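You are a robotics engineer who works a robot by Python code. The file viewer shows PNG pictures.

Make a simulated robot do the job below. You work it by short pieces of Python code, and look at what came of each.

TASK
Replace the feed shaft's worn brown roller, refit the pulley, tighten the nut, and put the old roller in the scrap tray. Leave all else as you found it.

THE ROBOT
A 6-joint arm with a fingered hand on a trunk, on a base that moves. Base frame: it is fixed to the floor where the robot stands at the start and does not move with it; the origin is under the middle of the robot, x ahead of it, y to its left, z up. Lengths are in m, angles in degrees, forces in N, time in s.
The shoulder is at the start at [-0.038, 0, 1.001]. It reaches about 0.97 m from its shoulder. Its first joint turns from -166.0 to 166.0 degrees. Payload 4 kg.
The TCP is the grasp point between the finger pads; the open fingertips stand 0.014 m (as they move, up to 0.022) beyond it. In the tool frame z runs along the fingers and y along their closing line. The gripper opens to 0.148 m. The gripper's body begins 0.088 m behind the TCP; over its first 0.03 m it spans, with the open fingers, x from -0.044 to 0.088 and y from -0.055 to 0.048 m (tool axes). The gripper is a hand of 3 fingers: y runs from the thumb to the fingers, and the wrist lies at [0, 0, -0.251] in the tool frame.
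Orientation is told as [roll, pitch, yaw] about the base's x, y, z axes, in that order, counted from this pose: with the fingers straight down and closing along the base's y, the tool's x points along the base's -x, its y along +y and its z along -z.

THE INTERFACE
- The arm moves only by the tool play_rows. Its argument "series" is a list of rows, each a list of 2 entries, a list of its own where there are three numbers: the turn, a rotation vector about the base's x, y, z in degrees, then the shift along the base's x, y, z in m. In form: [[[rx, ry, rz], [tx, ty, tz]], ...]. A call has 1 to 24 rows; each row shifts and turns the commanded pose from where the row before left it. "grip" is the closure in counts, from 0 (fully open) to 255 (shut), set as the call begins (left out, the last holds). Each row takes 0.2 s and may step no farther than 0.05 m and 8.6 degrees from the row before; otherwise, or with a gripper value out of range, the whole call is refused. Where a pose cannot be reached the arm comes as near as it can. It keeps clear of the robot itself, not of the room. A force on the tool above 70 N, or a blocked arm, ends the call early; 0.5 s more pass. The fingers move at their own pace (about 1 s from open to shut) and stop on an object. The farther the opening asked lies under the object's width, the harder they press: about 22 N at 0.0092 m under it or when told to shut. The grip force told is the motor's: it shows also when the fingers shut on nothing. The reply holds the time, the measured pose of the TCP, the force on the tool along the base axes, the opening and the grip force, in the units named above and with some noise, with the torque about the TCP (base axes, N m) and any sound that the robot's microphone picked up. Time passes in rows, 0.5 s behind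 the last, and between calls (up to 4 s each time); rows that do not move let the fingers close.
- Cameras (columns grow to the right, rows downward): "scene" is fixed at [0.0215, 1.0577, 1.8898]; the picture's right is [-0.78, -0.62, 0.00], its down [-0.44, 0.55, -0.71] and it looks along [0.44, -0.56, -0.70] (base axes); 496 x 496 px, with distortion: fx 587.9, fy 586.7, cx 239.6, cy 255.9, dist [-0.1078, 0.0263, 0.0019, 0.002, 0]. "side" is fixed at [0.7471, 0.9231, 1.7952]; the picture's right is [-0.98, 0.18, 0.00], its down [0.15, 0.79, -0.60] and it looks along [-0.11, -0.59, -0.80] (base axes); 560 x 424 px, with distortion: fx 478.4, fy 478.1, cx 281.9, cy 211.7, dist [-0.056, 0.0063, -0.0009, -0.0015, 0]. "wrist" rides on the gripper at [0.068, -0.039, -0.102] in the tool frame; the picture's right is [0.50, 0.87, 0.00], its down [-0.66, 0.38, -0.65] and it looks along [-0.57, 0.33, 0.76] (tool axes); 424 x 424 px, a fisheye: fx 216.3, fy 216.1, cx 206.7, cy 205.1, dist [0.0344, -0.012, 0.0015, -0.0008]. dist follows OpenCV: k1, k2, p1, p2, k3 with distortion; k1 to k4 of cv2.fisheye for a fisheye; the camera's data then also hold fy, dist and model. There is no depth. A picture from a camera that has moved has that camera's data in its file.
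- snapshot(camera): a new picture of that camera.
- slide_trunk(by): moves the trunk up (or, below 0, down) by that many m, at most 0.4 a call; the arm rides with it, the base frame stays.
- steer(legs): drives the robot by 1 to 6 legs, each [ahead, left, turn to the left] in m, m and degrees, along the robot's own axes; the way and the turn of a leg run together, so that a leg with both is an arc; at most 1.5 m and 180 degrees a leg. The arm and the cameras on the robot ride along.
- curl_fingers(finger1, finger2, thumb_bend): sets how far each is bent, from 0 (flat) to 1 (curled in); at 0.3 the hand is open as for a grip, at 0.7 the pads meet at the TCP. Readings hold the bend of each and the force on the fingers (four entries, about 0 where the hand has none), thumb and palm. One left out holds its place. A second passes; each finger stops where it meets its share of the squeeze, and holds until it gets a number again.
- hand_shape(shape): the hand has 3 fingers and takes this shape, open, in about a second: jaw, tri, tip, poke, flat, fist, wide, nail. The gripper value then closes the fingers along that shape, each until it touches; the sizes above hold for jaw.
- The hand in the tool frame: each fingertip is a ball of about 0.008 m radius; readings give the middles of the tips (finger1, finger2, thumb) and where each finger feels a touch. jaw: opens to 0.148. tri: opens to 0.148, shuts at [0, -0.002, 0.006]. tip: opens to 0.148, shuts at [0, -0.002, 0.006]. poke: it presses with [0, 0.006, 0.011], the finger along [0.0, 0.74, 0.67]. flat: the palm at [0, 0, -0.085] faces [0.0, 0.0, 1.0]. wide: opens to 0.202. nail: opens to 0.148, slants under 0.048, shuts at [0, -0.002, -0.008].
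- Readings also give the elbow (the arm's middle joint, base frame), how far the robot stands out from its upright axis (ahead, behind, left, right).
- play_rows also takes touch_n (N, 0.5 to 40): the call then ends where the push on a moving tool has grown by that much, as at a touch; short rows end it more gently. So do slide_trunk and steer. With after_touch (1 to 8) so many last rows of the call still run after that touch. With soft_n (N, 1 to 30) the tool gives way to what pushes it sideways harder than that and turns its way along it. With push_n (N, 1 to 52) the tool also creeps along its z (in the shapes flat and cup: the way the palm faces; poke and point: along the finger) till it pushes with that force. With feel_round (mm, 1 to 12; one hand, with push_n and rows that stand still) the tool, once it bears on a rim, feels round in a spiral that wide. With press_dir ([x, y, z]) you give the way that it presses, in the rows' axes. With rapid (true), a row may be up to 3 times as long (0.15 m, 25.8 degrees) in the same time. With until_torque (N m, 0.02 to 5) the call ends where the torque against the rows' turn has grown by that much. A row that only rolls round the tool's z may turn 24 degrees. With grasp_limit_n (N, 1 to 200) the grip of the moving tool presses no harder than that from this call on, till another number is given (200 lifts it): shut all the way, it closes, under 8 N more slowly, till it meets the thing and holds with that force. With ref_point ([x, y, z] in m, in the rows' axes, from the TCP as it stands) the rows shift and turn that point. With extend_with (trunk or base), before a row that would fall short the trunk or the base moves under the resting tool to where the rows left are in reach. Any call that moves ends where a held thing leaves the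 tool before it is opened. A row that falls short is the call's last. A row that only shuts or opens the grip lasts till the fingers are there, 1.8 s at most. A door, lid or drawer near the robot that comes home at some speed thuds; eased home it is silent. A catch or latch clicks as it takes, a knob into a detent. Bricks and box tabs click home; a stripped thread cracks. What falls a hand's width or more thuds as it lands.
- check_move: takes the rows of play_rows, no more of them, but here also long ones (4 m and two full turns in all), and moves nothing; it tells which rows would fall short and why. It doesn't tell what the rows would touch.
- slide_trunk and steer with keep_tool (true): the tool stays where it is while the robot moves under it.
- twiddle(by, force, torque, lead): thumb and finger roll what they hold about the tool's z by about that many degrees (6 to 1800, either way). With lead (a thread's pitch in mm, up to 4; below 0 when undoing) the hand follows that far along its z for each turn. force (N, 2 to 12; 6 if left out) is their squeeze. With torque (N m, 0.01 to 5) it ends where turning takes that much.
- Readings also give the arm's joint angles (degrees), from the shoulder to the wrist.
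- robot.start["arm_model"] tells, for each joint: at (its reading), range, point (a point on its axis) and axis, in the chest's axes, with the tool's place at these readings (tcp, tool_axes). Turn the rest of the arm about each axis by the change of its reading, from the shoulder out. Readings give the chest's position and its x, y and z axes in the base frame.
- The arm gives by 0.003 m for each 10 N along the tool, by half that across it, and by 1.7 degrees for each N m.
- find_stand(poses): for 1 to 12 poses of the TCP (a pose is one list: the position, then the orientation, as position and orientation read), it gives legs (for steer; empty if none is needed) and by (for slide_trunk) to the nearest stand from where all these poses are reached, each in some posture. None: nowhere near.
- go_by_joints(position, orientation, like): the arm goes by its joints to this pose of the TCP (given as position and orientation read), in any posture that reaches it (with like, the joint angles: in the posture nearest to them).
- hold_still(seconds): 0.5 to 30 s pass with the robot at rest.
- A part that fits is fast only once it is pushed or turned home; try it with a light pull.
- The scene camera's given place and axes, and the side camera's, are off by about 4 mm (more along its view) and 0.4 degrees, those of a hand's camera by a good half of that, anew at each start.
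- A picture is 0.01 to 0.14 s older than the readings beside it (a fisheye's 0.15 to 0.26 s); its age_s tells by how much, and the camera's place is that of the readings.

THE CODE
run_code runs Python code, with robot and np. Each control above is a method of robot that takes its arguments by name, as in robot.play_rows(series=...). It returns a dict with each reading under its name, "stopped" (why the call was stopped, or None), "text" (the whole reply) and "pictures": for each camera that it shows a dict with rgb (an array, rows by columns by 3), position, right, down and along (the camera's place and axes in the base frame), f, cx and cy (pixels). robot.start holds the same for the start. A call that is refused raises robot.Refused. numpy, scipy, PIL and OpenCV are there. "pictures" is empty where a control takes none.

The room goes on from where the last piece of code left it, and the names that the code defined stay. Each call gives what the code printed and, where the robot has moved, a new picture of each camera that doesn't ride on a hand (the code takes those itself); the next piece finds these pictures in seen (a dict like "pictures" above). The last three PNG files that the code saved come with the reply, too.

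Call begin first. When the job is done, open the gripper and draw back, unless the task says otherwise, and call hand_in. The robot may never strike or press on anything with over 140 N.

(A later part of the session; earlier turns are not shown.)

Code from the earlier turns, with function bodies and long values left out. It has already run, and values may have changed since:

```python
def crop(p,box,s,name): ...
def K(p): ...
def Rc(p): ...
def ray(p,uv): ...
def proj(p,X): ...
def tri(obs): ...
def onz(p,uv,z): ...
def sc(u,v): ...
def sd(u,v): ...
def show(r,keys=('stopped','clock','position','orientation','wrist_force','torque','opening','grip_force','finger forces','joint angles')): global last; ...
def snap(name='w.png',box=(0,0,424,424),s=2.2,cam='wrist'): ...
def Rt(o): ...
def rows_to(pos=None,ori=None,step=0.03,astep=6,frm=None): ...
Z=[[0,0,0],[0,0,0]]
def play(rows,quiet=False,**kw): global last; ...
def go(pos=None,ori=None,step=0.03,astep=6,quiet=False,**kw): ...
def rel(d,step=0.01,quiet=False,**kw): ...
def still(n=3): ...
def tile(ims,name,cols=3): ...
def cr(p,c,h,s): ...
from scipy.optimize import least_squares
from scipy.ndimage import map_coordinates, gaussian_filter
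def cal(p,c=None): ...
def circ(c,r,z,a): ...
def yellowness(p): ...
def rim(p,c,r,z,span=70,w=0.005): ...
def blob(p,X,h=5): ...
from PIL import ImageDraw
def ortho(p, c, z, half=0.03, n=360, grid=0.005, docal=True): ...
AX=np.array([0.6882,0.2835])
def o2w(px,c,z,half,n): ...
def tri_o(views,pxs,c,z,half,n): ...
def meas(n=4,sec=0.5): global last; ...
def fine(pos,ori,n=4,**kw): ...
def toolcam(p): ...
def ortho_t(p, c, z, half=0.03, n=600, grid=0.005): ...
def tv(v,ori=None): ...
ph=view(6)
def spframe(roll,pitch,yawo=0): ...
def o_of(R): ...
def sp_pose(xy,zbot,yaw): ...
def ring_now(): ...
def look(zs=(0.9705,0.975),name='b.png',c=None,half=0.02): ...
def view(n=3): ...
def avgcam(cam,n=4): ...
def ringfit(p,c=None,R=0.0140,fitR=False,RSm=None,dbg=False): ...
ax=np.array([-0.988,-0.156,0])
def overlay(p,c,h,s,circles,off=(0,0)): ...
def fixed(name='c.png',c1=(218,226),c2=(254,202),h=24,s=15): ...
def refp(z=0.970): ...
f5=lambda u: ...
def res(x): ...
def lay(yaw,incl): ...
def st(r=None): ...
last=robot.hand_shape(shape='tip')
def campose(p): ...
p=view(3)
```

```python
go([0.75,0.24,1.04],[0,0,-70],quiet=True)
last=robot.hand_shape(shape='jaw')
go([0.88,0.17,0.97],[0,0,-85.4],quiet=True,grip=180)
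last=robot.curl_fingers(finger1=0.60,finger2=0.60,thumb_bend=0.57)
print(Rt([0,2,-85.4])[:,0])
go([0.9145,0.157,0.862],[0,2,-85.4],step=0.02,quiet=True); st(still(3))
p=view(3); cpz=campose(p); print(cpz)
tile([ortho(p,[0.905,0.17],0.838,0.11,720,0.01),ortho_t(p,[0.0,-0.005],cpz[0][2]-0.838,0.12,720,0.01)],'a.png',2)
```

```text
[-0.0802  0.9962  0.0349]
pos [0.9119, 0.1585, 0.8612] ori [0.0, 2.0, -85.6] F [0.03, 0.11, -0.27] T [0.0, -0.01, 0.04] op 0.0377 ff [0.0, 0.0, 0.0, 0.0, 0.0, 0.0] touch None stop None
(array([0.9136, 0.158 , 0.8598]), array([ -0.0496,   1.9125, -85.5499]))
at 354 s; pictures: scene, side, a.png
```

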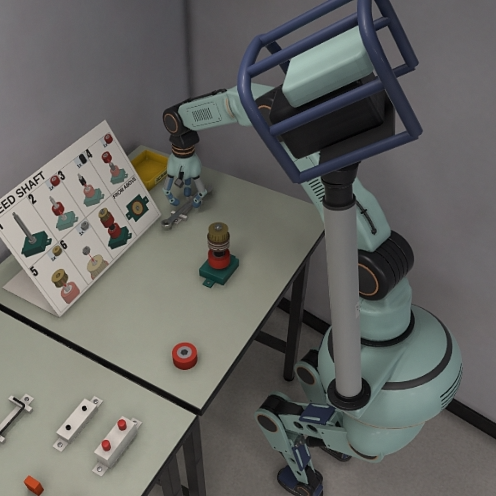

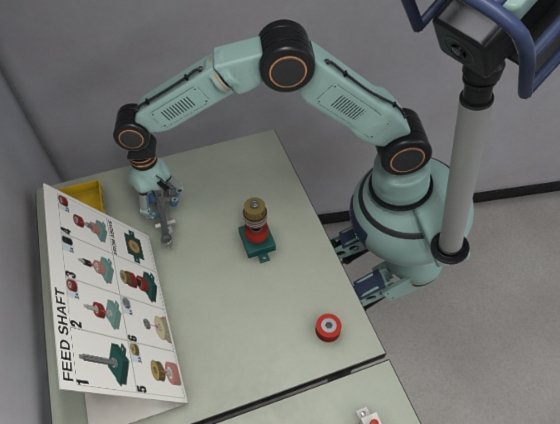

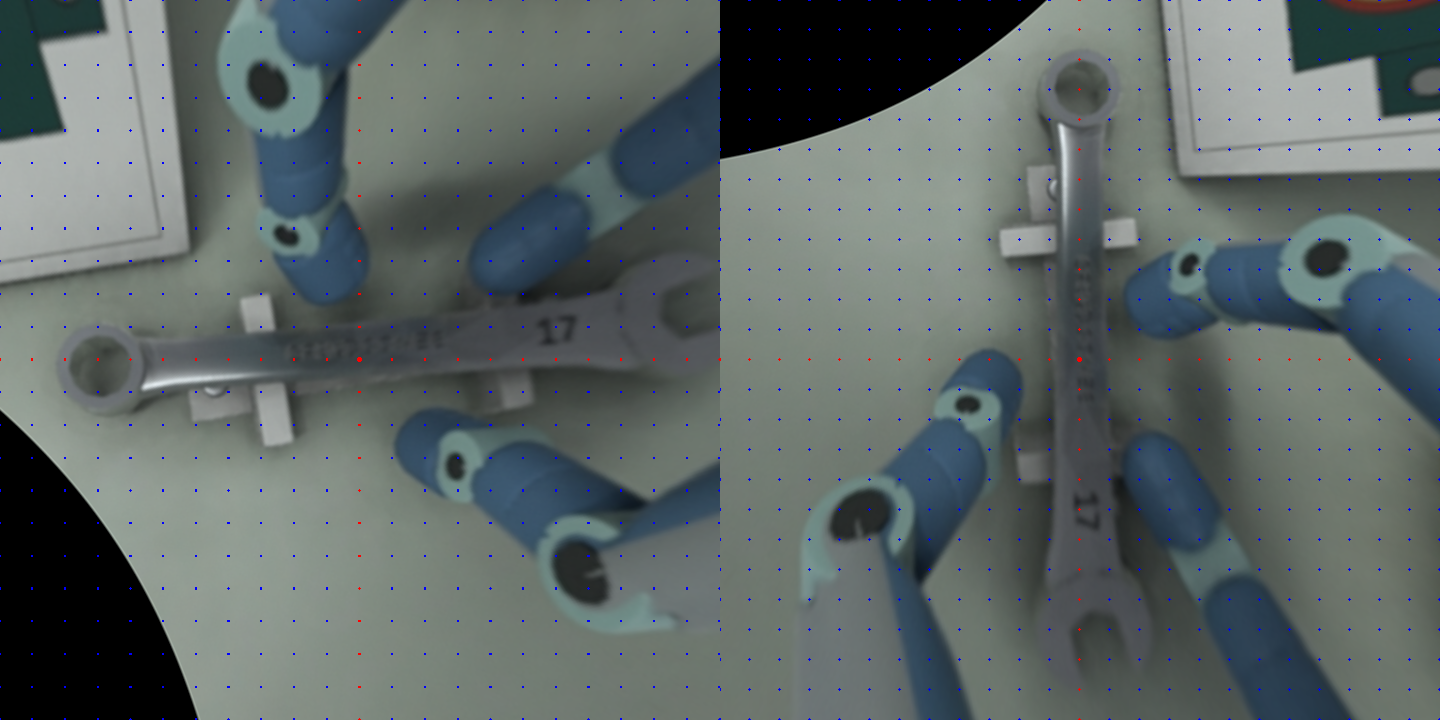

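```python
rel(tv([0,0.002,0])+[0,0,-0.004],quiet=True)
r=rel([0,0,-0.0162],step=0.002,touch_n=3,quiet=True); st(still(3))
rel(tv([0,-0.0017,0]),quiet=True); st(still(3))
pflat=view(3); print(campose(pflat))
ims=[ortho_t(pflat,[0.0,-0.005],0.003,0.12,720,0.01)]
for tb in (0.62,0.68,0.8):
    last=robot.curl_fingers(thumb_bend=tb); st(still(5)); print(last['fingertips'])
p=view(2); ims.append(ortho_t(p,[0.0,-0.005],0.003,0.12,720,0.01))
tile(ims,'b.png',2)
```

```text
pos [0.9155, 0.1579, 0.8407] ori [0.0, 2.0, -85.6] F [0.04, -0.01, -0.26] T [-0.02, 0.0, 0.01] op 0.0377 ff [0.1, 0.0, 0.0, 0.0, 0.1, 0.0] touch None stop None
pos [0.9144, 0.1586, 0.8418] ori [0.0, 2.0, -85.6] F [-0.01, 0.09, -0.15] T [-0.02, -0.02, -0.01] op 0.0377 ff [0.0, 0.0, 0.0, 0.0, 0.0, 0.0] touch None stop None
(array([0.9152, 0.1574, 0.8408]), array([  0.0016,   1.9124, -85.5814]))
pos [0.9144, 0.1586, 0.8418] ori [0.0, 2.0, -85.6] F [0.05, -0.01, -0.29] T [-0.02, 0.0, -0.01] op 0.0279 ff [0.0, 0.0, 0.1, 0.0, 0.1, 0.1] touch None stop None
[[0.0231, 0.0141, 0.0053], [-0.0229, 0.0125, 0.0065], [-0.0003, -0.0232, 0.0062]]
pos [0.9139, 0.1584, 0.8403] ori [0.0, 2.0, -85.6] F [0.04, -0.08, 0.0] T [0.05, -0.02, -0.01] op 0.0215 ff [7.1, 6.9, 0.0, 0.0, 14.0, 0.1] touch [[0.0235, 0.0082, 0.0057], [-0.0223, 0.0094, 0.0048], [0.0003, -0.0098, 0.006]] stop None
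[[0.0231, 0.0141, 0.0053], [-0.0232, 0.0152, 0.0066], [0.0005, -0.0138, 0.0065]]
pos [0.9139, 0.1584, 0.8405] ori [0.0, 2.0, -85.6] F [0.22, -0.36, 0.15] T [0.02, 0.01, 0.02] op 0.0207 ff [9.1, 9.0, 0.0, 0.0, 17.9, 0.1] touch [[0.0216, 0.0118, 0.0052], [-0.0232, 0.0108, 0.0058], [0.0002, -0.0059, 0.0056]] stop None
[[0.0225, 0.0167, 0.0057], [-0.0232, 0.0159, 0.0059], [-0.0003, -0.0106, 0.005]]
at 365 s; pictures: scene, side, b.png
```

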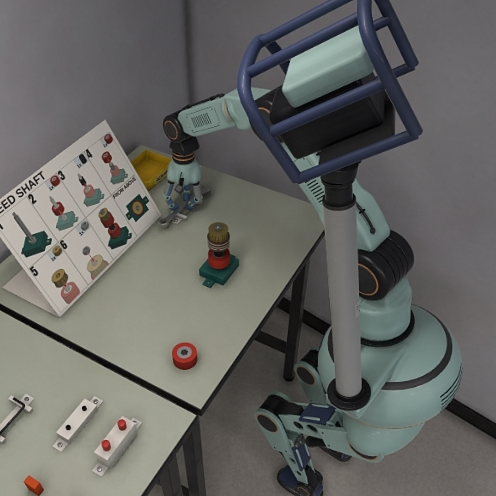

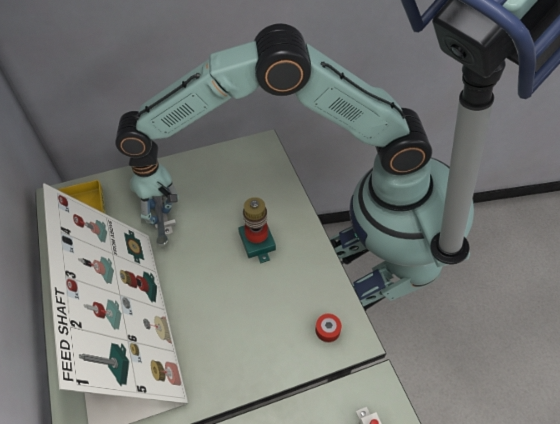

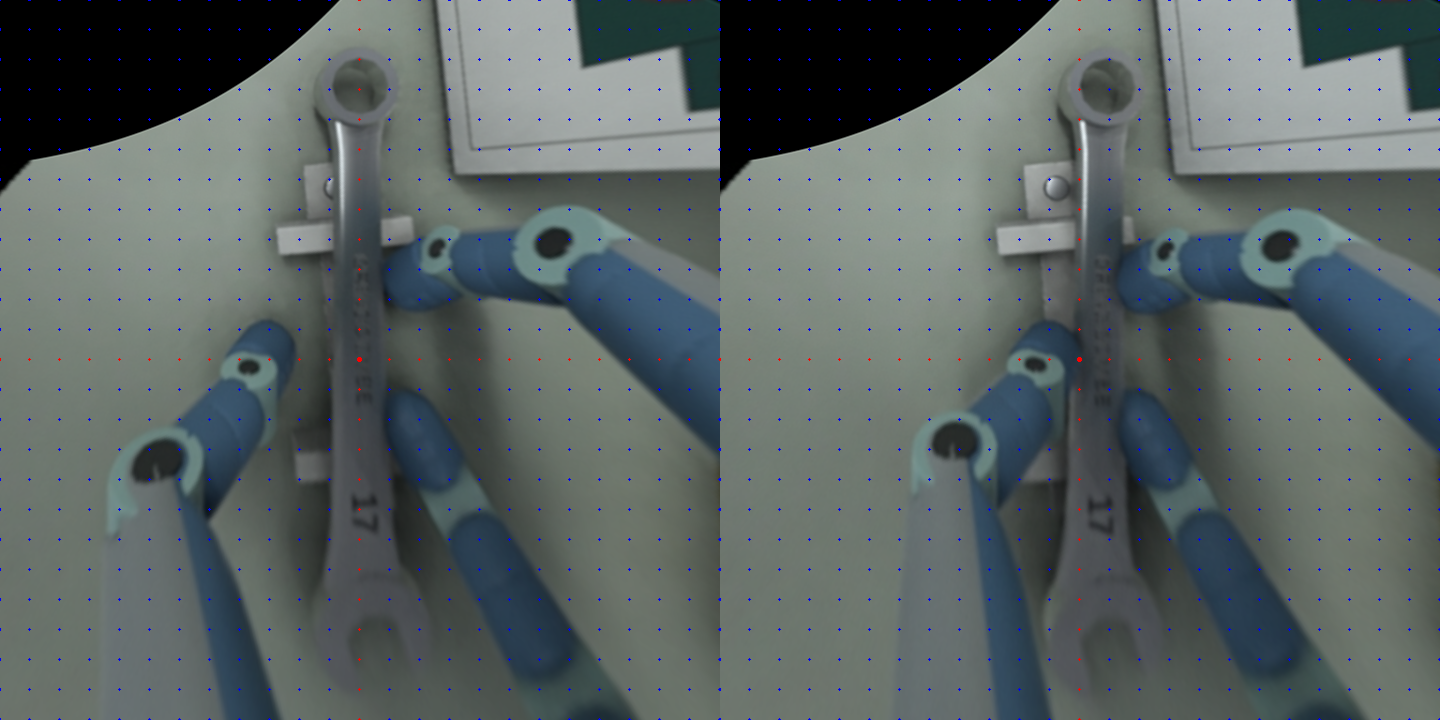

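```python
rel([0,0,0.03],step=0.005,quiet=True)
go([0.84,0.12,0.95],[0,2,-83],step=0.02,quiet=True); st(still(6)); print(last['fingertips'])
ph3=view(6)
def poly12(R,n=48):
    a=np.arange(n)*2*np.pi/n; r=R*np.cos(np.pi/12)/np.cos((a%(np.pi/6))-np.pi/12); return a,r
def edgepts(p,q,c,RSm,a,r,w,excl=None):
    im=p['rgb'].astype(float); out=[]
    for ai,ri in zip(a,r):
        rr=np.linspace(ri-w,ri+w,31); X=c+np.outer(rr,RSm@[np.cos(ai),np.sin(ai),0]); uv=proj(q,X)
        v=np.stack([map_coordinates(im[...,k],[uv[:,1],uv[:,0]],order=3,mode='nearest') for k in range(3)],1)
        d=np.linalg.norm(np.gradient(v,axis=0),axis=1); i=np.argmax(d[2:-2])+2
        if d[i]/(2*w/30)>6000 and 2<i<28: out.append(uv[i])
    return out
def ringfit2(p,x0,Ri=0.0097,Ro=0.0132,h=0.010,free=(0,1,2,3,5),usebot=True,ws=(0.002,0.0012,0.001)):
    # x: cx,cy,cz, roll,pitch,yaw(deg)
    q=cal(toolcam(p)); x=np.array(x0,float); o=q['position']; free=list(free)
    for w in ws:
        RSm=spframe(*x[3:6]); c=x[:3]; n=RSm[:,2]; v=RSm.T@(c-o); av=np.arctan2(v[1],v[0])
        a,r=poly12(Ri); da=np.abs((a-av+np.pi)%(2*np.pi)-np.pi)
        E=[(edgepts(p,q,c,RSm,a,r,w),0,1)]
        m=(da<np.radians(80))&(np.abs(a-np.pi)>0.9); E.append((edgepts(p,q,c,RSm,a[m],np.full(m.sum(),Ro),w),0,0))
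        if usebot:
            m=da<np.radians(60); E.append((edgepts(p,q,c+n*h,RSm,a[m],r[m],w),h,1))
        E=[(np.array([ray(q,u)[1] for u in e]),hh,k) for e,hh,k in E if len(e)]
        def res(y):
            xx=x.copy(); xx[free]=y; RSm=spframe(*xx[3:6]); n=RSm[:,2]; out=[]
            for D,hh,k in E:
                cc=xx[:3]+n*hh; L=(o+D*(((cc-o)@n)/(D@n))[:,None]-cc)@RSm; rr=np.hypot(L[:,0],L[:,1]); aa=np.arctan2(L[:,1],L[:,0])
                out+=list((rr-(Ri*np.cos(np.pi/12)/np.cos((aa%(np.pi/6))-np.pi/12) if k else Ro))/0.0002)
            return np.array(out)
        s=least_squares(res,x[free],loss='cauchy',x_scale=np.array([.001]*3+[3]*3)[free]); x[free]=s.x
    return x,[len(e[0]) for e in E],round(float(np.median(np.abs(s.fun))),2)
def ringshow(p,x,Ri=0.0097,Ro=0.0132,h=0.010,half=45,s=8):
    q=cal(toolcam(p)); RSm=spframe(*x[3:6]); c0_=proj(q,x[:3]); im=cr(p,c0_,half,s); d=ImageDraw.Draw(im)
    x0=int(round(c0_[0]))-half;y0=int(round(c0_[1]))-half; a,r=poly12(Ri)
    for rr,hh,col in ((r,0,(255,0,0)),(np.full(48,Ro),0,(255,0,0)),(r,h,(0,80,255)),(np.full(48,Ro),h,(0,80,255))):
        uv=proj(q,x[:3]+np.stack([rr*np.cos(a),rr*np.sin(a),np.full(48,hh)],1)@RSm.T)
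        for u in uv:
            X=(u[0]-x0+.5)*s;Y=(u[1]-y0+.5)*s; d.ellipse([X-1.2,Y-1.2,X+1.2,Y+1.2],fill=col)
    return im
xf=ringfit2(pflat,[0.091,-0.005,0.005,0,-2,0],free=(0,1,2,5),usebot=False); print(xf)
for h in (0.009,0.010,0.011,0.012):
    print(h,ringfit2(ph3,[0.091,0.003,0.005,0,-2,1],h=h,free=(0,1,2,3,4,5)), ringfit2(ph,[0.0932,-0.0079,-0.0018,7,1.6,0],h=h,free=(0,1,2,3,4,5))[0])
xh=ringfit2(ph3,[0.091,0.003,0.005,0,-2,1])[0]; print(xh)
tile([ringshow(pflat,xf[0]),ringshow(ph3,xh)],'a.png',2)
```

```text
pos [0.8404, 0.1202, 0.9492] ori [-0.2, 1.6, -82.9] F [-0.17, 0.04, -1.29] T [-0.02, 0.0, 0.0] op 0.0206 ff [9.1, 8.9, 0.1, 0.0, 17.8, 0.1] touch [[0.0218, 0.0112, 0.0058], [-0.0232, 0.0107, 0.0061], [0.0001, -0.0066, 0.0061]] stop None
[[0.0225, 0.0167, 0.0057], [-0.0232, 0.0159, 0.0059], [-0.0005, -0.0119, 0.0069]]
(array([ 0.0921, -0.0039,  0.0061,  0.    , -2.    , -3.3065]), [48, 21], 0.46)
0.009 (array([ 0.0907,  0.0036,  0.0006, -6.4732, -3.5984,  6.6269]), [43, 20, 16], 0.71) [ 0.0932 -0.0077 -0.0022  3.5898 -0.0179 -3.0274]
0.01 (array([ 0.091 ,  0.0043,  0.0022, -4.4698, -2.0464,  4.3397]), [44, 20, 16], 0.38) [ 0.0933 -0.0075 -0.0014  5.0793  1.3249  2.89  ]
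0.011 (array([ 0.0914,  0.005 ,  0.004 , -2.3923, -0.704 , -2.1534]), [44, 20, 16], 0.35) [ 0.0935 -0.0073 -0.0009  6.351   2.4745  2.1868]
0.012 (array([ 0.0908,  0.0021,  0.0057, -3.6495,  7.0404,  1.8088]), [23, 10, 1], 1.46) [ 0.0935 -0.0073 -0.0006  7.5049  3.514  -2.0786]
[ 0.091   0.0043  0.0022 -4.5221 -2.      6.0585]
at 369 s; pictures: scene, side, a.png
```

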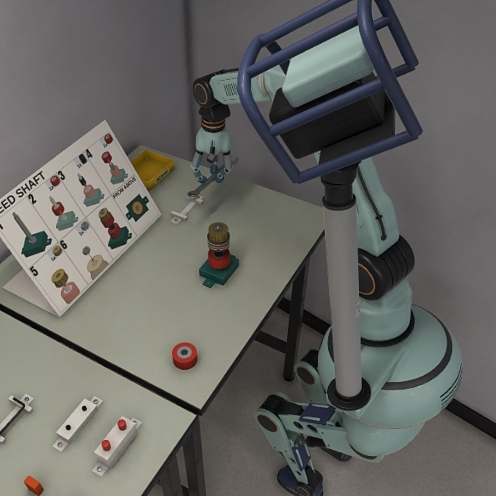

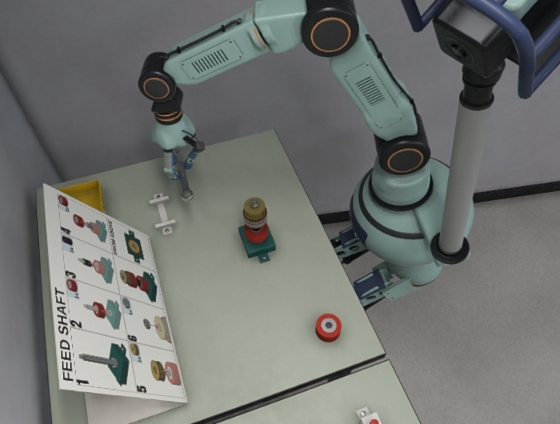

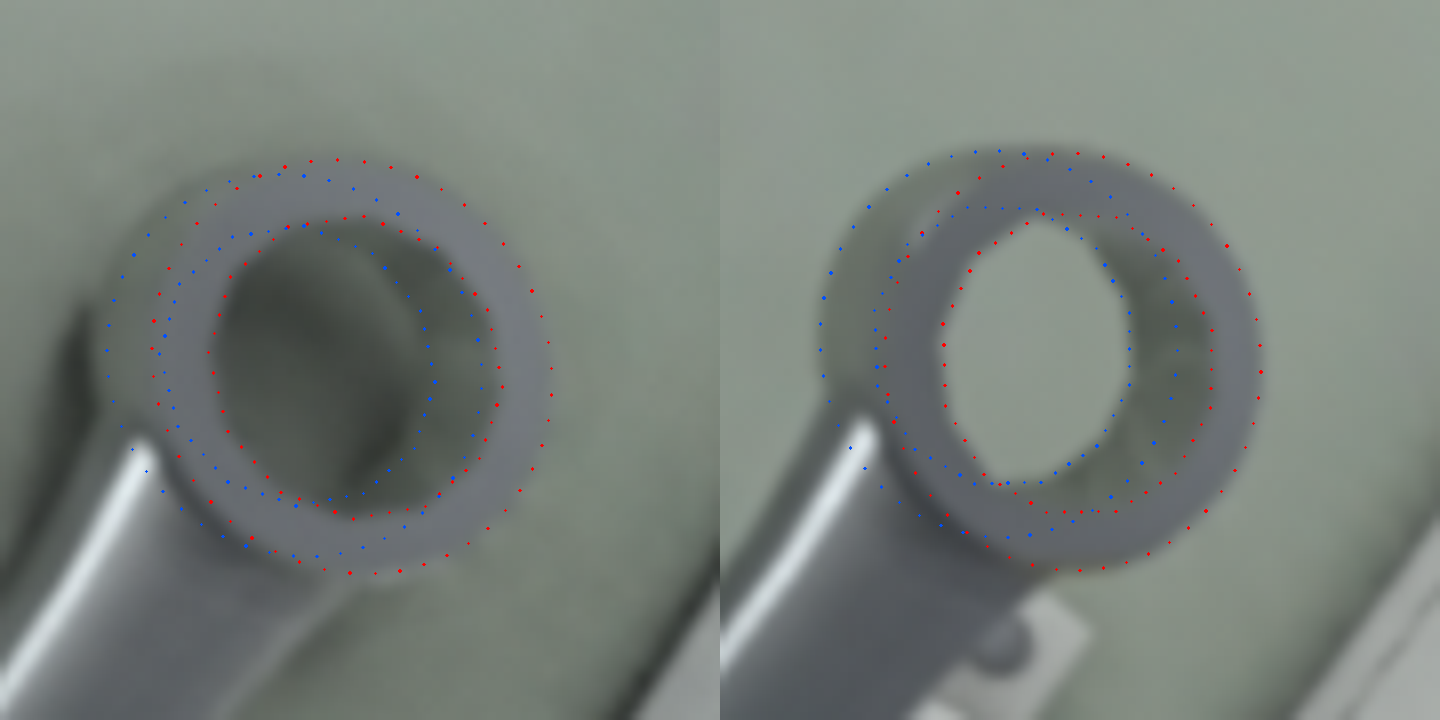

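```python
RTOP=np.array([0.0914,0.005,0.004]); RS=spframe(-1.2,-0.8+1.5,1.0); RH=0.0115
AX=np.array([0.688,0.283])
go([0.80,0.15,1.02],None,step=0.02,quiet=True)
pos,ori=sp_pose(AX,0.995,-81); go(pos,ori,step=0.02,quiet=True)
pos,ori=sp_pose(AX,0.9755,-81); go(pos,ori,step=0.01,quiet=True); st(still(4)); print(ring_now())
XH=np.array([0.0914,0.005,0.004,-1.2,-0.8,1.0])
def nutshow(p,x,nutxy,nutang,zt=0.9705,name='b.png'):
    # world ortho at nut top with ring-bottom polygon (blue), ring top (red), nut (green)
    half=0.018;n=720; im=ortho(p,AX,zt,half,n,0); d=ImageDraw.Draw(im); q=cal(p); T,o=campose(p); R=Rt(o); RSm=R@spframe(*x[3:6]); c=T+R@x[:3]
    a,r=poly12(0.0097)
    def dots(P,col):
        for X in P:
            Y=onz(q,proj(q,X),zt); u=n/2-(Y[1]-AX[1])/half*n/2; v=n/2-(Y[0]-AX[0])/half*n/2; d.ellipse([u-1.5,v-1.5,u+1.5,v+1.5],fill=col)
    for hh,col in ((0,(255,0,0)),(RH,(0,80,255))): dots(c+np.stack([r*np.cos(a),r*np.sin(a),np.full(48,hh)],1)@RSm.T,col)
    rr=0.0085/np.cos((a%(np.pi/3))-np.pi/6); aa=a+np.radians(nutang)
    dots(np.stack([nutxy[0]+rr*np.cos(aa),nutxy[1]+rr*np.sin(aa),np.full(48,zt)],1),(0,255,0))
    print('ring bottom',c+RSm[:,2]*RH,'ring ori',o_of(RSm))
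    return im
def track(nutang=9):
    global XH
    p=view(3); x,ne,e=ringfit2(p,XH,h=RH,free=(0,1,2),usebot=False,ws=(0.003,0.002,0.001)); XH=x.copy(); XH[4]=np.degrees((0.004-x[2])/0.091)-0.8
    print('in hand',XH,ne,e)
    tile([nutshow(p,XH,AX,nutang),ringshow(p,XH,h=RH)],'b.png',2); return p
p=track()
```

```text
pos [0.6986, 0.1922, 0.9928] ori [1.2, -0.6, -80.3] F [-0.08, -0.01, -1.47] T [0.01, 0.01, 0.03] op 0.0205 ff [9.2, 8.7, 0.0, 0.0, 17.9, 0.1] touch [[0.0204, 0.0112, 0.0055], [-0.0225, 0.0107, 0.0061], [0.0005, -0.0066, 0.006]] stop None
(array([0.6882, 0.2831, 0.9879]), array([ -0.0018,   0.1   , -81.2999]))
in hand [ 0.0915  0.005   0.0042 -1.2    -0.9573  1.    ] [45, 20] 0.33
ring bottom [0.6896 0.2825 0.9768] ring ori [  0.0286  -1.5564 -81.4503]
at 374 s; pictures: scene, side, b.png
```

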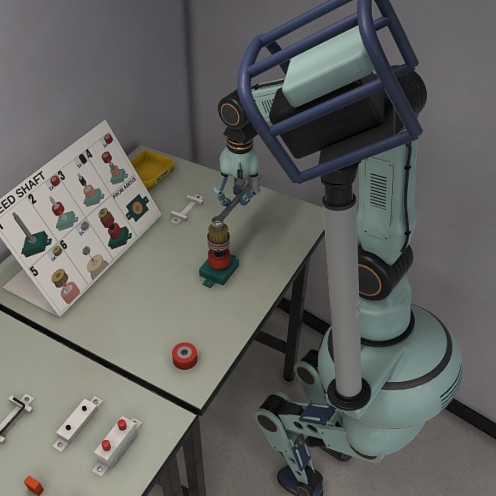

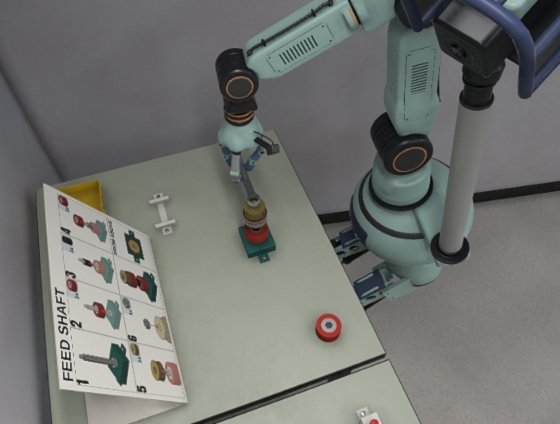

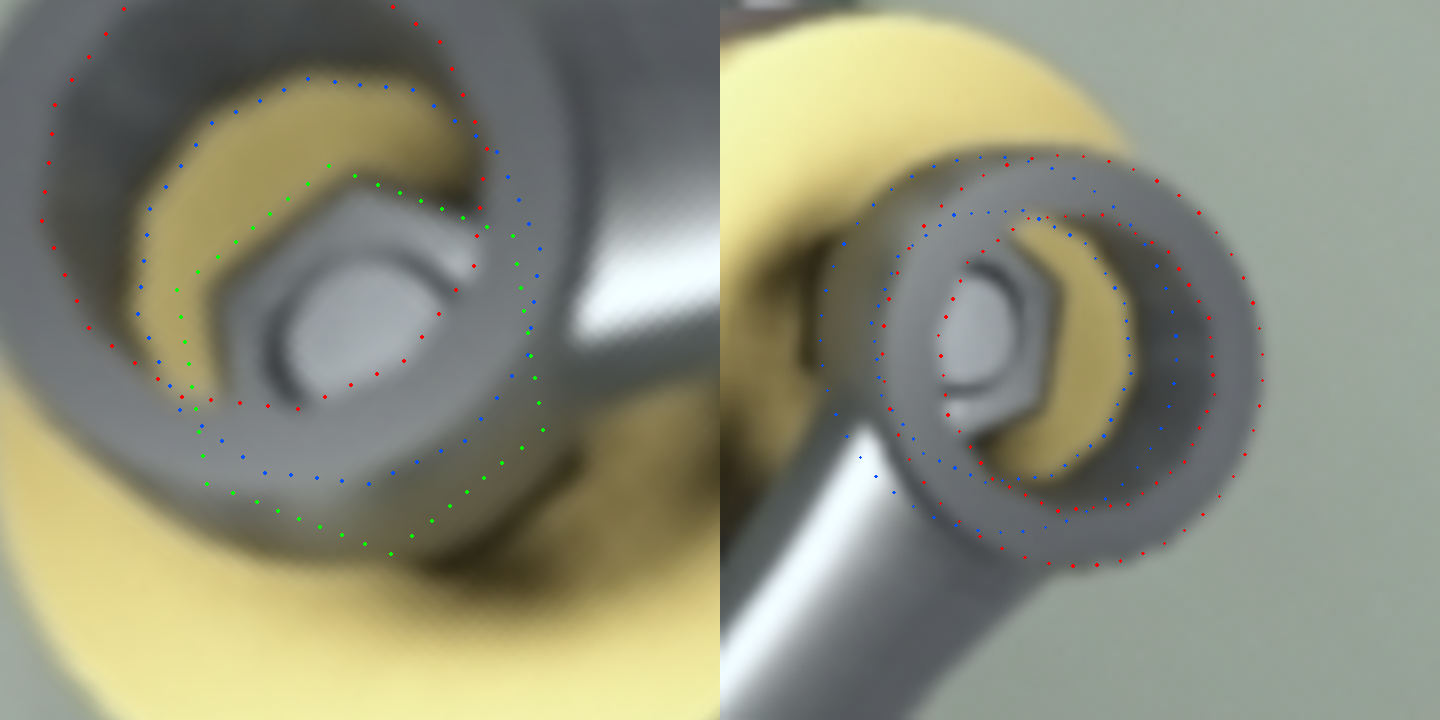

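```python
r=play([[[0,0,0.4],[-0.0020,-0.0007,-0.0048]]]+[Z]*3,ref_point=refp(),quiet=True); st()
p=track()
```

```text
pos [0.6989, 0.1913, 0.9885] ori [1.2, -0.6, -79.8] F [0.01, 0.12, -1.45] T [0.01, 0.03, 0.0] op 0.0205 ff [9.1, 8.7, 0.0, 0.0, 17.9, 0.1] touch [[0.0211, 0.0111, 0.0061], [-0.0224, 0.0113, 0.0059], [-0.0005, -0.0069, 0.0061]] stop None
in hand [ 0.0917  0.0054  0.0049 -1.2    -1.3709  1.    ] [44, 20] 0.5
ring bottom [0.6891 0.282  0.9703] ring ori [  0.0363  -2.0184 -80.8499]
at 375 s; pictures: scene, side, b.png
```

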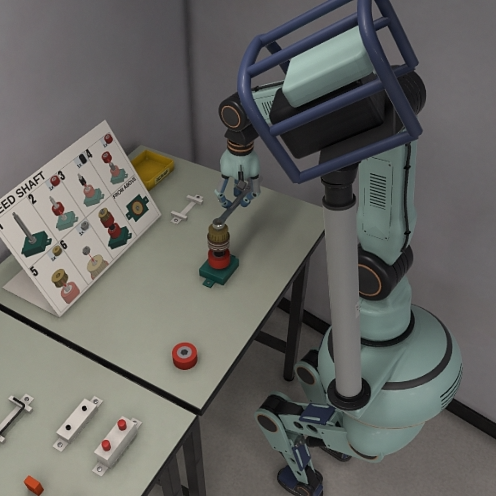

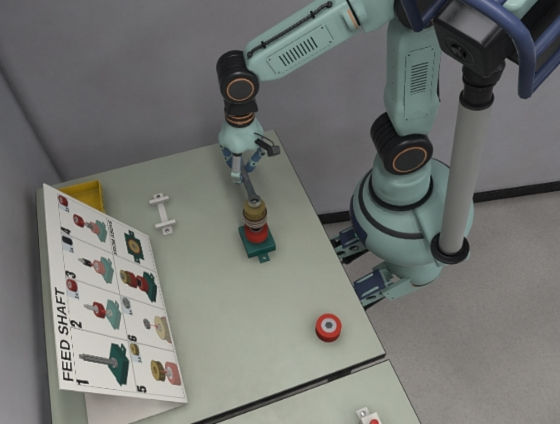

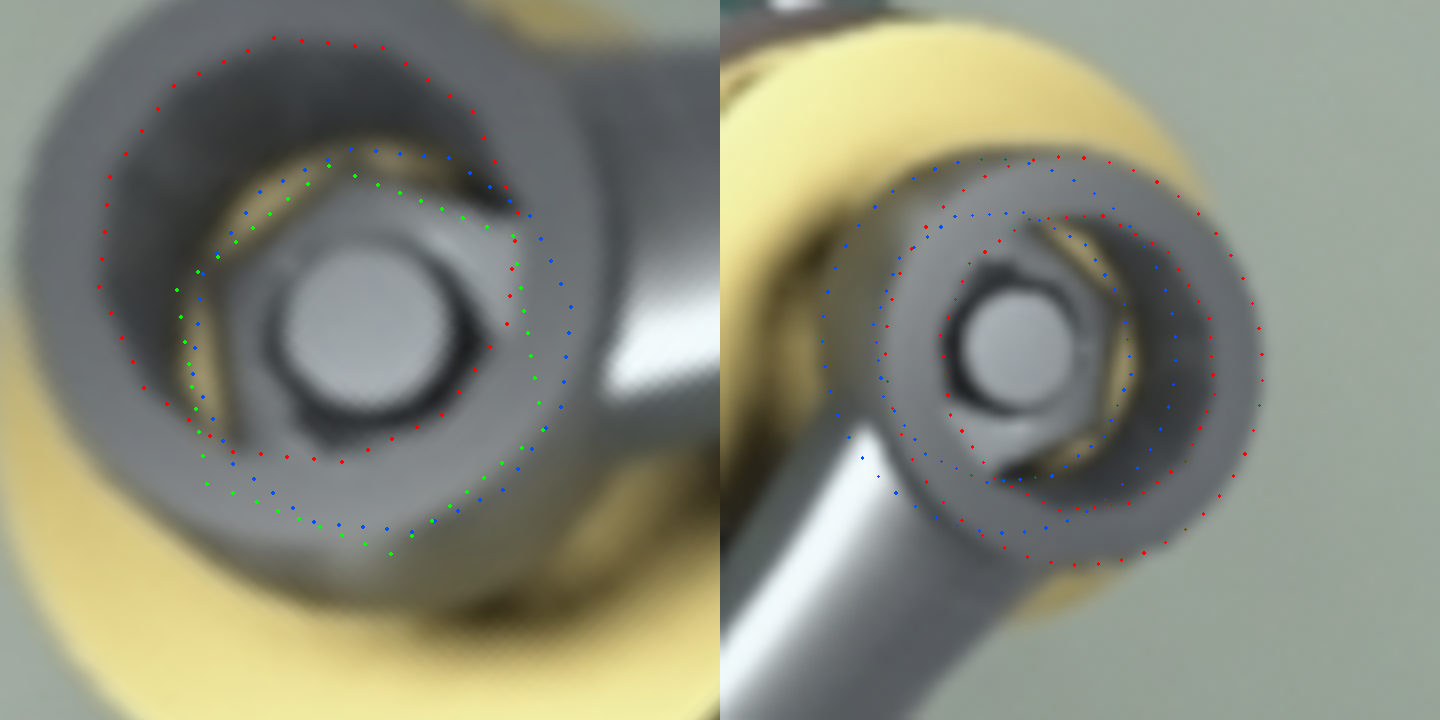

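```python
for i in range(5):
    r=play([[[0,0,0],[0,0,-0.001]]]*2+[Z]*4,quiet=True); st()
    p=track()
    if XH[2]<0.0012: break
```

```text
pos [0.6977, 0.1922, 0.9857] ori [1.2, -0.6, -79.8] F [-0.1, -0.02, -1.28] T [0.04, 0.0, -0.01] op 0.0205 ff [9.3, 8.7, 0.0, 0.0, 17.9, 0.1] touch [[0.0211, 0.0108, 0.0058], [-0.0231, 0.0107, 0.006], [-0.0002, -0.0075, 0.0062]] stop None
in hand [ 0.0916  0.0052  0.0045 -1.2    -1.1198  1.    ] [42, 20] 0.47
ring bottom [0.6879 0.2818 0.9693] ring ori [ -0.1188  -1.7291 -80.7924]
pos [0.6982, 0.1917, 0.9842] ori [1.3, -0.6, -79.9] F [-0.39, 0.39, -1.36] T [0.02, 0.02, -0.03] op 0.0204 ff [9.5, 8.7, 0.0, 0.0, 18.0, 0.0] touch [[0.0206, 0.011, 0.0058], [-0.0227, 0.0119, 0.0066], [-0.0004, -0.0072, 0.0063]] stop None
in hand [ 0.0916  0.0052  0.0032 -1.2    -0.3142  1.    ] [42, 19] 0.52
ring bottom [0.6871 0.2819 0.9681] ring ori [  0.0249  -0.9512 -80.8497]
pos [0.6983, 0.1904, 0.9811] ori [1.2, -0.5, -79.7] F [-0.04, -0.2, -0.5] T [0.09, -0.02, 0.02] op 0.0203 ff [9.5, 8.6, 0.1, 0.0, 18.2, 0.0] touch [[0.0215, 0.0107, 0.0043], [-0.0229, 0.0097, 0.0056], [-0.0002, -0.0075, 0.0057]] stop None
in hand [ 0.0917  0.0058  0.0024 -1.2     0.2132  1.    ] [43, 20] 0.55
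ring bottom [0.6883 0.282  0.9682] ring ori [ -0.06    -0.2521 -80.8487]
pos [0.6987, 0.1917, 0.9816] ori [0.9, -0.9, -79.9] F [-0.06, -0.08, -0.31] T [0.1, -0.01, 0.0] op 0.0202 ff [10.2, 8.4, 0.1, 0.0, 18.2, 0.1] touch [[0.0208, 0.0101, 0.0043], [-0.0233, 0.0103, 0.0059], [0.0007, -0.0072, 0.006]] stop None
in hand [ 0.0913  0.0055 -0.0004 -1.2     2.0005  1.    ] [41, 20] 0.61
ring bottom [0.6879 0.2821 0.968 ] ring ori [ -0.3213   1.0084 -80.835 ]
at 380 s; pictures: scene, side, b.png
```

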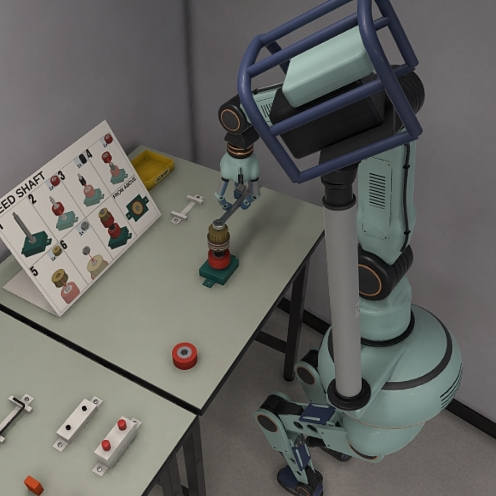

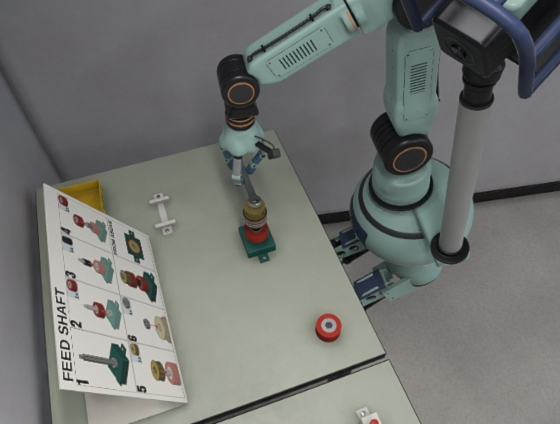

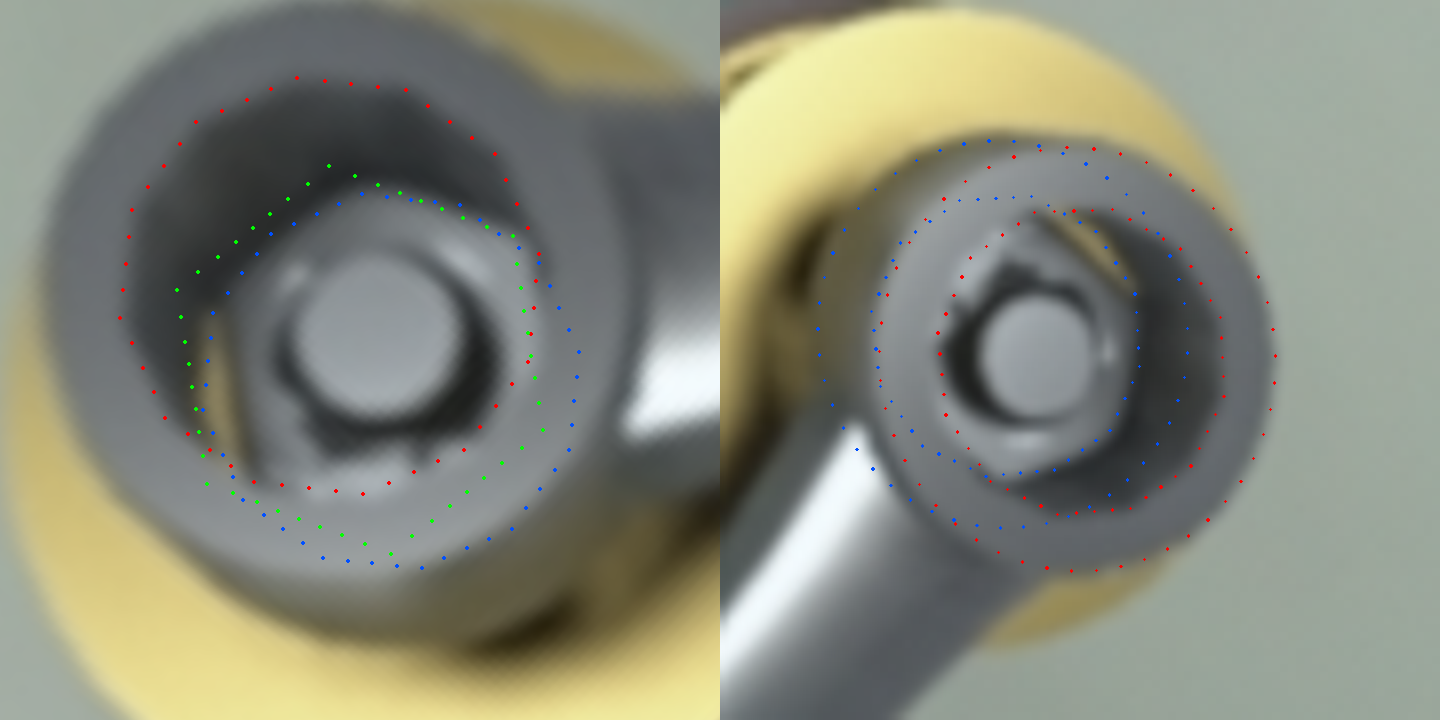

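```python
def swing(deg,step=0.5,dz=0,**kw):
    n=max(1,int(round(abs(deg)/step)))
    ref=Rt(last['orientation'])@np.array([XH[0],XH[1],XH[2]+0.008])
    r=play([[[0,0,deg/n],[0,0,dz/n]]]*n,ref_point=ref.tolist(),quiet=True,**kw); s_=r['stopped']; still(5); st(); return s_
play([[(ax*0.5).tolist(),[0,0,0]]]*2+[Z],ref_point=refp(),quiet=True)
rel([0,0,0.001],quiet=True); st(still(4)); p=track()
for d in (2.5,2.5,-7.5,-2.5):
    s_=swing(d,touch_n=3); p=track()
    if s_ or XH[2]>0.0035: break
```

```text
pos [0.6976, 0.192, 0.9828] ori [1.2, -1.6, -80.0] F [-0.26, 0.19, -0.75] T [0.1, 0.0, -0.01] op 0.0202 ff [9.8, 8.6, 0.0, 0.1, 18.3, 0.0] touch [[0.0206, 0.011, 0.005], [-0.0228, 0.0105, 0.006], [-0.0005, -0.007, 0.0054]] stop None
in hand [ 0.0912  0.005   0.0003 -1.2     1.5038  1.    ] [43, 19] 0.49
ring bottom [0.6872 0.2819 0.9692] ring ori [ -0.1292  -0.0623 -80.7475]
pos [0.7028, 0.1932, 0.9833] ori [0.9, -1.5, -77.4] F [-0.06, -0.18, -0.75] T [0.08, 0.03, 0.01] op 0.0202 ff [9.7, 8.5, 0.0, 0.0, 18.2, 0.0] touch [[0.0209, 0.0105, 0.0055], [-0.0239, 0.0094, 0.0062], [-0.0001, -0.0072, 0.0059]] stop None
in hand [ 0.0912  0.0052  0.0005 -1.2     1.4041  1.    ] [44, 19] 0.52
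ring bottom [0.6893 0.2828 0.9676] ring ori [ -0.2421  -0.3467 -78.4762]
pos [0.7082, 0.193, 0.9835] ori [1.0, -1.6, -75.0] F [-0.06, -0.07, -0.78] T [0.05, 0.01, 0.01] op 0.0202 ff [9.5, 8.7, 0.0, 0.1, 18.3, 0.0] touch [[0.0206, 0.0115, 0.0049], [-0.0227, 0.0098, 0.0066], [-0.0005, -0.0067, 0.0056]] stop None
in hand [ 0.0913  0.005   0.0006 -1.2     1.348   1.    ] [43, 19] 0.61
ring bottom [0.6876 0.2819 0.9679] ring ori [ -0.1367  -0.277  -76.0972]
pos [0.6951, 0.1925, 0.9834] ori [1.0, -1.8, -82.4] F [0.13, -0.19, -0.81] T [0.03, 0.04, -0.02] op 0.0201 ff [9.6, 8.6, 0.0, 0.1, 18.2, 0.0] touch [[0.021, 0.0107, 0.0054], [-0.0231, 0.0096, 0.0063], [0.0002, -0.0063, 0.0061]] stop None
in hand [ 0.0912  0.005   0.0005 -1.2     1.4088  1.    ] [42, 19] 0.53
ring bottom [0.687  0.2833 0.9697] ring ori [ -0.24    -0.3139 -83.4105]
pos [0.6911, 0.1919, 0.9824] ori [1.3, -1.9, -84.7] F [0.08, 0.53, -1.05] T [0.05, -0.03, -0.02] op 0.0201 ff [9.6, 8.8, 0.0, 0.0, 18.2, 0.0] touch [[0.0208, 0.0112, 0.0049], [-0.0232, 0.0099, 0.007], [0.0004, -0.0081, 0.0062]] stop None
in hand [ 0.0914  0.0051  0.0006 -1.2     1.334   1.    ] [43, 19] 0.59
ring bottom [0.6879 0.2826 0.9678] ring ori [  0.074   -0.4979 -85.6742]
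at 394 s; pictures: scene, side, b.png
```

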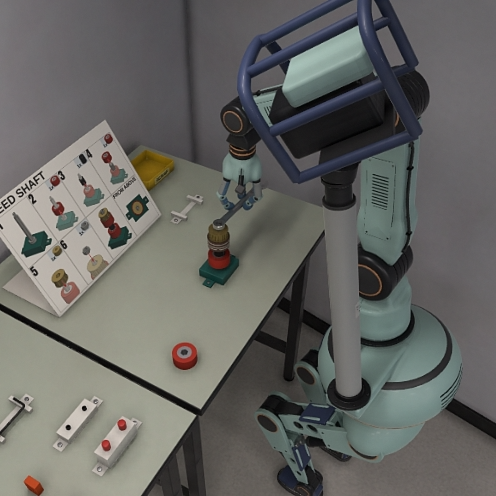

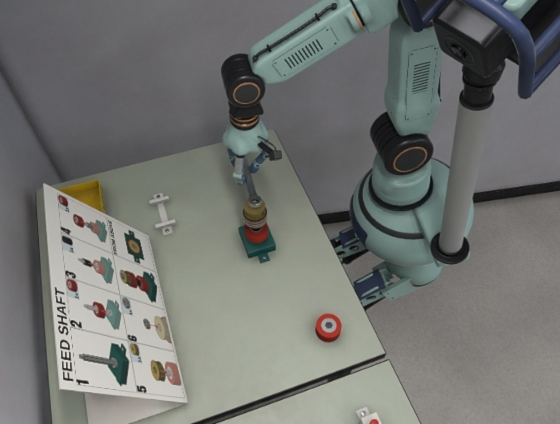

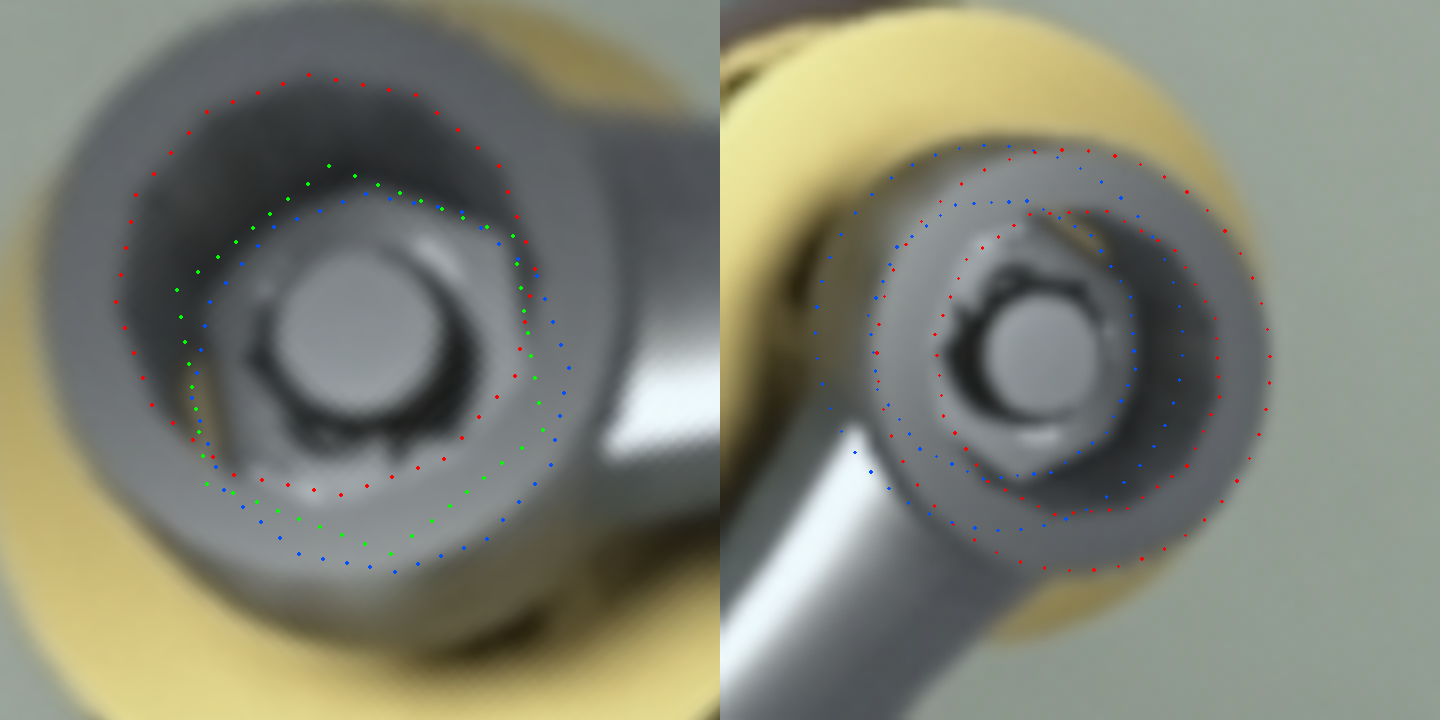

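```python
s_=swing(10,step=0.7,touch_n=3); p=track()
for i in range(10):
    s_=swing(3.5,step=0.5,touch_n=3); p=track()
    if s_ or XH[2]>0.003 or XH[2]<-0.0015: break
```

```text
pos [0.706, 0.1929, 0.9828] ori [1.3, -1.9, -75.0] F [-0.06, -0.07, -0.91] T [0.04, 0.0, 0.03] op 0.0201 ff [9.6, 8.6, 0.0, 0.0, 18.2, 0.0] touch [[0.0217, 0.0113, 0.0052], [-0.0234, 0.0102, 0.0061], [0.0002, -0.0066, 0.0061]] stop None
in hand [ 0.0912  0.0049  0.0001 -1.2     1.6844  1.    ] [42, 20] 0.69
ring bottom [0.6877 0.2823 0.9681] ring ori [  0.1125  -0.2289 -75.9334]
pos [0.7115, 0.1951, 0.982] ori [0.8, -1.6, -71.5] F [0.25, 0.15, -0.78] T [0.04, 0.05, 0.0] op 0.0201 ff [9.8, 8.5, 0.0, 0.0, 18.1, 0.0] touch [[0.0212, 0.011, 0.0052], [-0.0227, 0.0102, 0.0055], [0.0002, -0.0073, 0.0058]] stop None
in hand [ 0.091   0.0048 -0.0006 -1.2     2.0954  1.    ] [46, 19] 0.56
ring bottom [0.6873 0.283  0.9693] ring ori [ -0.36     0.4704 -72.5586]
pos [0.7172, 0.1951, 0.9827] ori [0.9, -1.6, -68.1] F [-0.11, 0.07, -1.18] T [0.05, 0.02, 0.0] op 0.0201 ff [9.4, 8.8, 0.1, 0.0, 18.3, 0.0] touch [[0.0216, 0.0113, 0.0047], [-0.0223, 0.0094, 0.0058], [-0.0002, -0.0068, 0.0061]] stop None
in hand [ 0.091   0.0044 -0.0005 -1.2     2.0608  1.    ] [40, 19] 0.55
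ring bottom [0.6867 0.2809 0.9691] ring ori [ -0.2626   0.5111 -69.0473]
pos [0.722, 0.1996, 0.9821] ori [1.2, -1.7, -64.3] F [-0.18, 0.09, -0.74] T [0.07, 0.03, -0.02] op 0.0198 ff [9.5, 8.8, 0.0, 0.1, 18.3, 0.0] touch [[0.0207, 0.011, 0.0046], [-0.0231, 0.0096, 0.0058], [0.0002, -0.0074, 0.0061]] stop None
in hand [ 0.0911  0.0046 -0.0006 -1.2     2.1093  1.    ] [43, 19] 0.78
ring bottom [0.6876 0.2826 0.9692] ring ori [ -0.1737   0.4242 -65.2991]
pos [0.7278, 0.2014, 0.9832] ori [1.1, -1.6, -61.0] F [0.16, -0.34, -1.04] T [0.03, 0.03, 0.02] op 0.0198 ff [9.4, 8.6, 0.0, 0.0, 18.2, 0.1] touch [[0.0218, 0.01, 0.0047], [-0.0231, 0.0103, 0.0052], [0.0005, -0.007, 0.0063]] stop None
in hand [ 0.091   0.0044 -0.0005 -1.2     2.0256  1.    ] [43, 19] 0.67
ring bottom [0.688  0.2811 0.9692] ring ori [ -0.1165   0.3147 -62.0291]
pos [0.7329, 0.2029, 0.983] ori [1.1, -1.8, -57.3] F [-0.18, -0.09, -1.34] T [0.01, 0.02, -0.03] op 0.0198 ff [9.5, 8.7, 0.1, 0.1, 18.2, 0.1] touch [[0.0207, 0.0117, 0.0056], [-0.023, 0.0105, 0.006], [-0.0002, -0.0075, 0.0061]] stop None
in hand [ 0.091   0.0046  0.     -1.2     1.6917  1.    ] [41, 19] 0.84
ring bottom [0.687  0.2815 0.9686] ring ori [ -0.1564  -0.2039 -58.3346]
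pos [0.7365, 0.2047, 0.9828] ori [1.0, -1.5, -54.0] F [-0.02, 0.18, -0.94] T [0.06, 0.01, 0.0] op 0.0198 ff [9.6, 8.7, 0.0, 0.0, 18.2, 0.0] touch [[0.0215, 0.0114, 0.005], [-0.0226, 0.0098, 0.0057], [-0.0004, -0.0068, 0.0055]] stop None
in hand [ 0.091   0.0048  0.0001 -1.2     1.6339  1.    ] [41, 19] 0.63
ring bottom [0.6863 0.2826 0.9691] ring ori [ -0.064    0.0933 -54.9728]
pos [0.7414, 0.2096, 0.9829] ori [1.0, -1.7, -50.5] F [-0.17, -0.08, -1.25] T [0.02, -0.01, 0.01] op 0.0198 ff [9.4, 8.7, 0.1, 0.1, 18.2, 0.0] touch [[0.0208, 0.0106, 0.0049], [-0.0234, 0.0094, 0.0063], [-0.0003, -0.0066, 0.0058]] stop None
in hand [ 0.0911  0.0048  0.0008 -1.2     1.2368  1.    ] [42, 19] 0.69
ring bottom [0.6869 0.2819 0.9676] ring ori [ -0.2034  -0.4805 -51.4738]
pos [0.7444, 0.2123, 0.9831] ori [0.9, -1.8, -47.0] F [0.18, 0.09, -1.14] T [0.03, -0.01, -0.01] op 0.0198 ff [9.6, 8.5, 0.0, 0.1, 18.2, 0.1] touch [[0.021, 0.011, 0.0054], [-0.0223, 0.0097, 0.0056], [-0.0003, -0.0068, 0.0058]] stop None
in hand [ 0.0907  0.0043 -0.0008 -1.2     2.2005  1.    ] [38, 20] 0.5
ring bottom [0.6877 0.2807 0.9696] ring ori [ -0.204    0.2962 -47.9864]
pos [0.7498, 0.2177, 0.9833] ori [0.8, -2.0, -43.4] F [-0.13, -0.07, -1.08] T [0.03, -0.01, 0.01] op 0.0198 ff [9.6, 8.6, 0.0, 0.0, 18.2, 0.0] touch [[0.0213, 0.0114, 0.0053], [-0.0226, 0.0092, 0.006], [-0.0005, -0.0068, 0.0063]] stop None
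in hand [ 0.0912  0.0049  0.0008 -1.2     1.2061  1.    ] [40, 18] 0.42
ring bottom [0.6861 0.2829 0.9678] ring ori [ -0.436   -0.8045 -44.1825]
pos [0.754, 0.2211, 0.9832] ori [0.9, -1.7, -39.8] F [0.01, -0.08, -1.44] T [0.01, 0.02, 0.01] op 0.0198 ff [9.4, 8.7, 0.1, 0.0, 18.2, 0.0] touch [[0.021, 0.0115, 0.0046], [-0.0227, 0.0101, 0.0056], [-0.0003, -0.0065, 0.0053]] stop None
in hand [ 0.0912  0.0048  0.0007 -1.2     1.2672  1.    ] [39, 20] 0.6
ring bottom [0.6859 0.2813 0.9688] ring ori [ -0.2358  -0.4377 -40.8104]
at 427 s; pictures: scene, side, b.png
```

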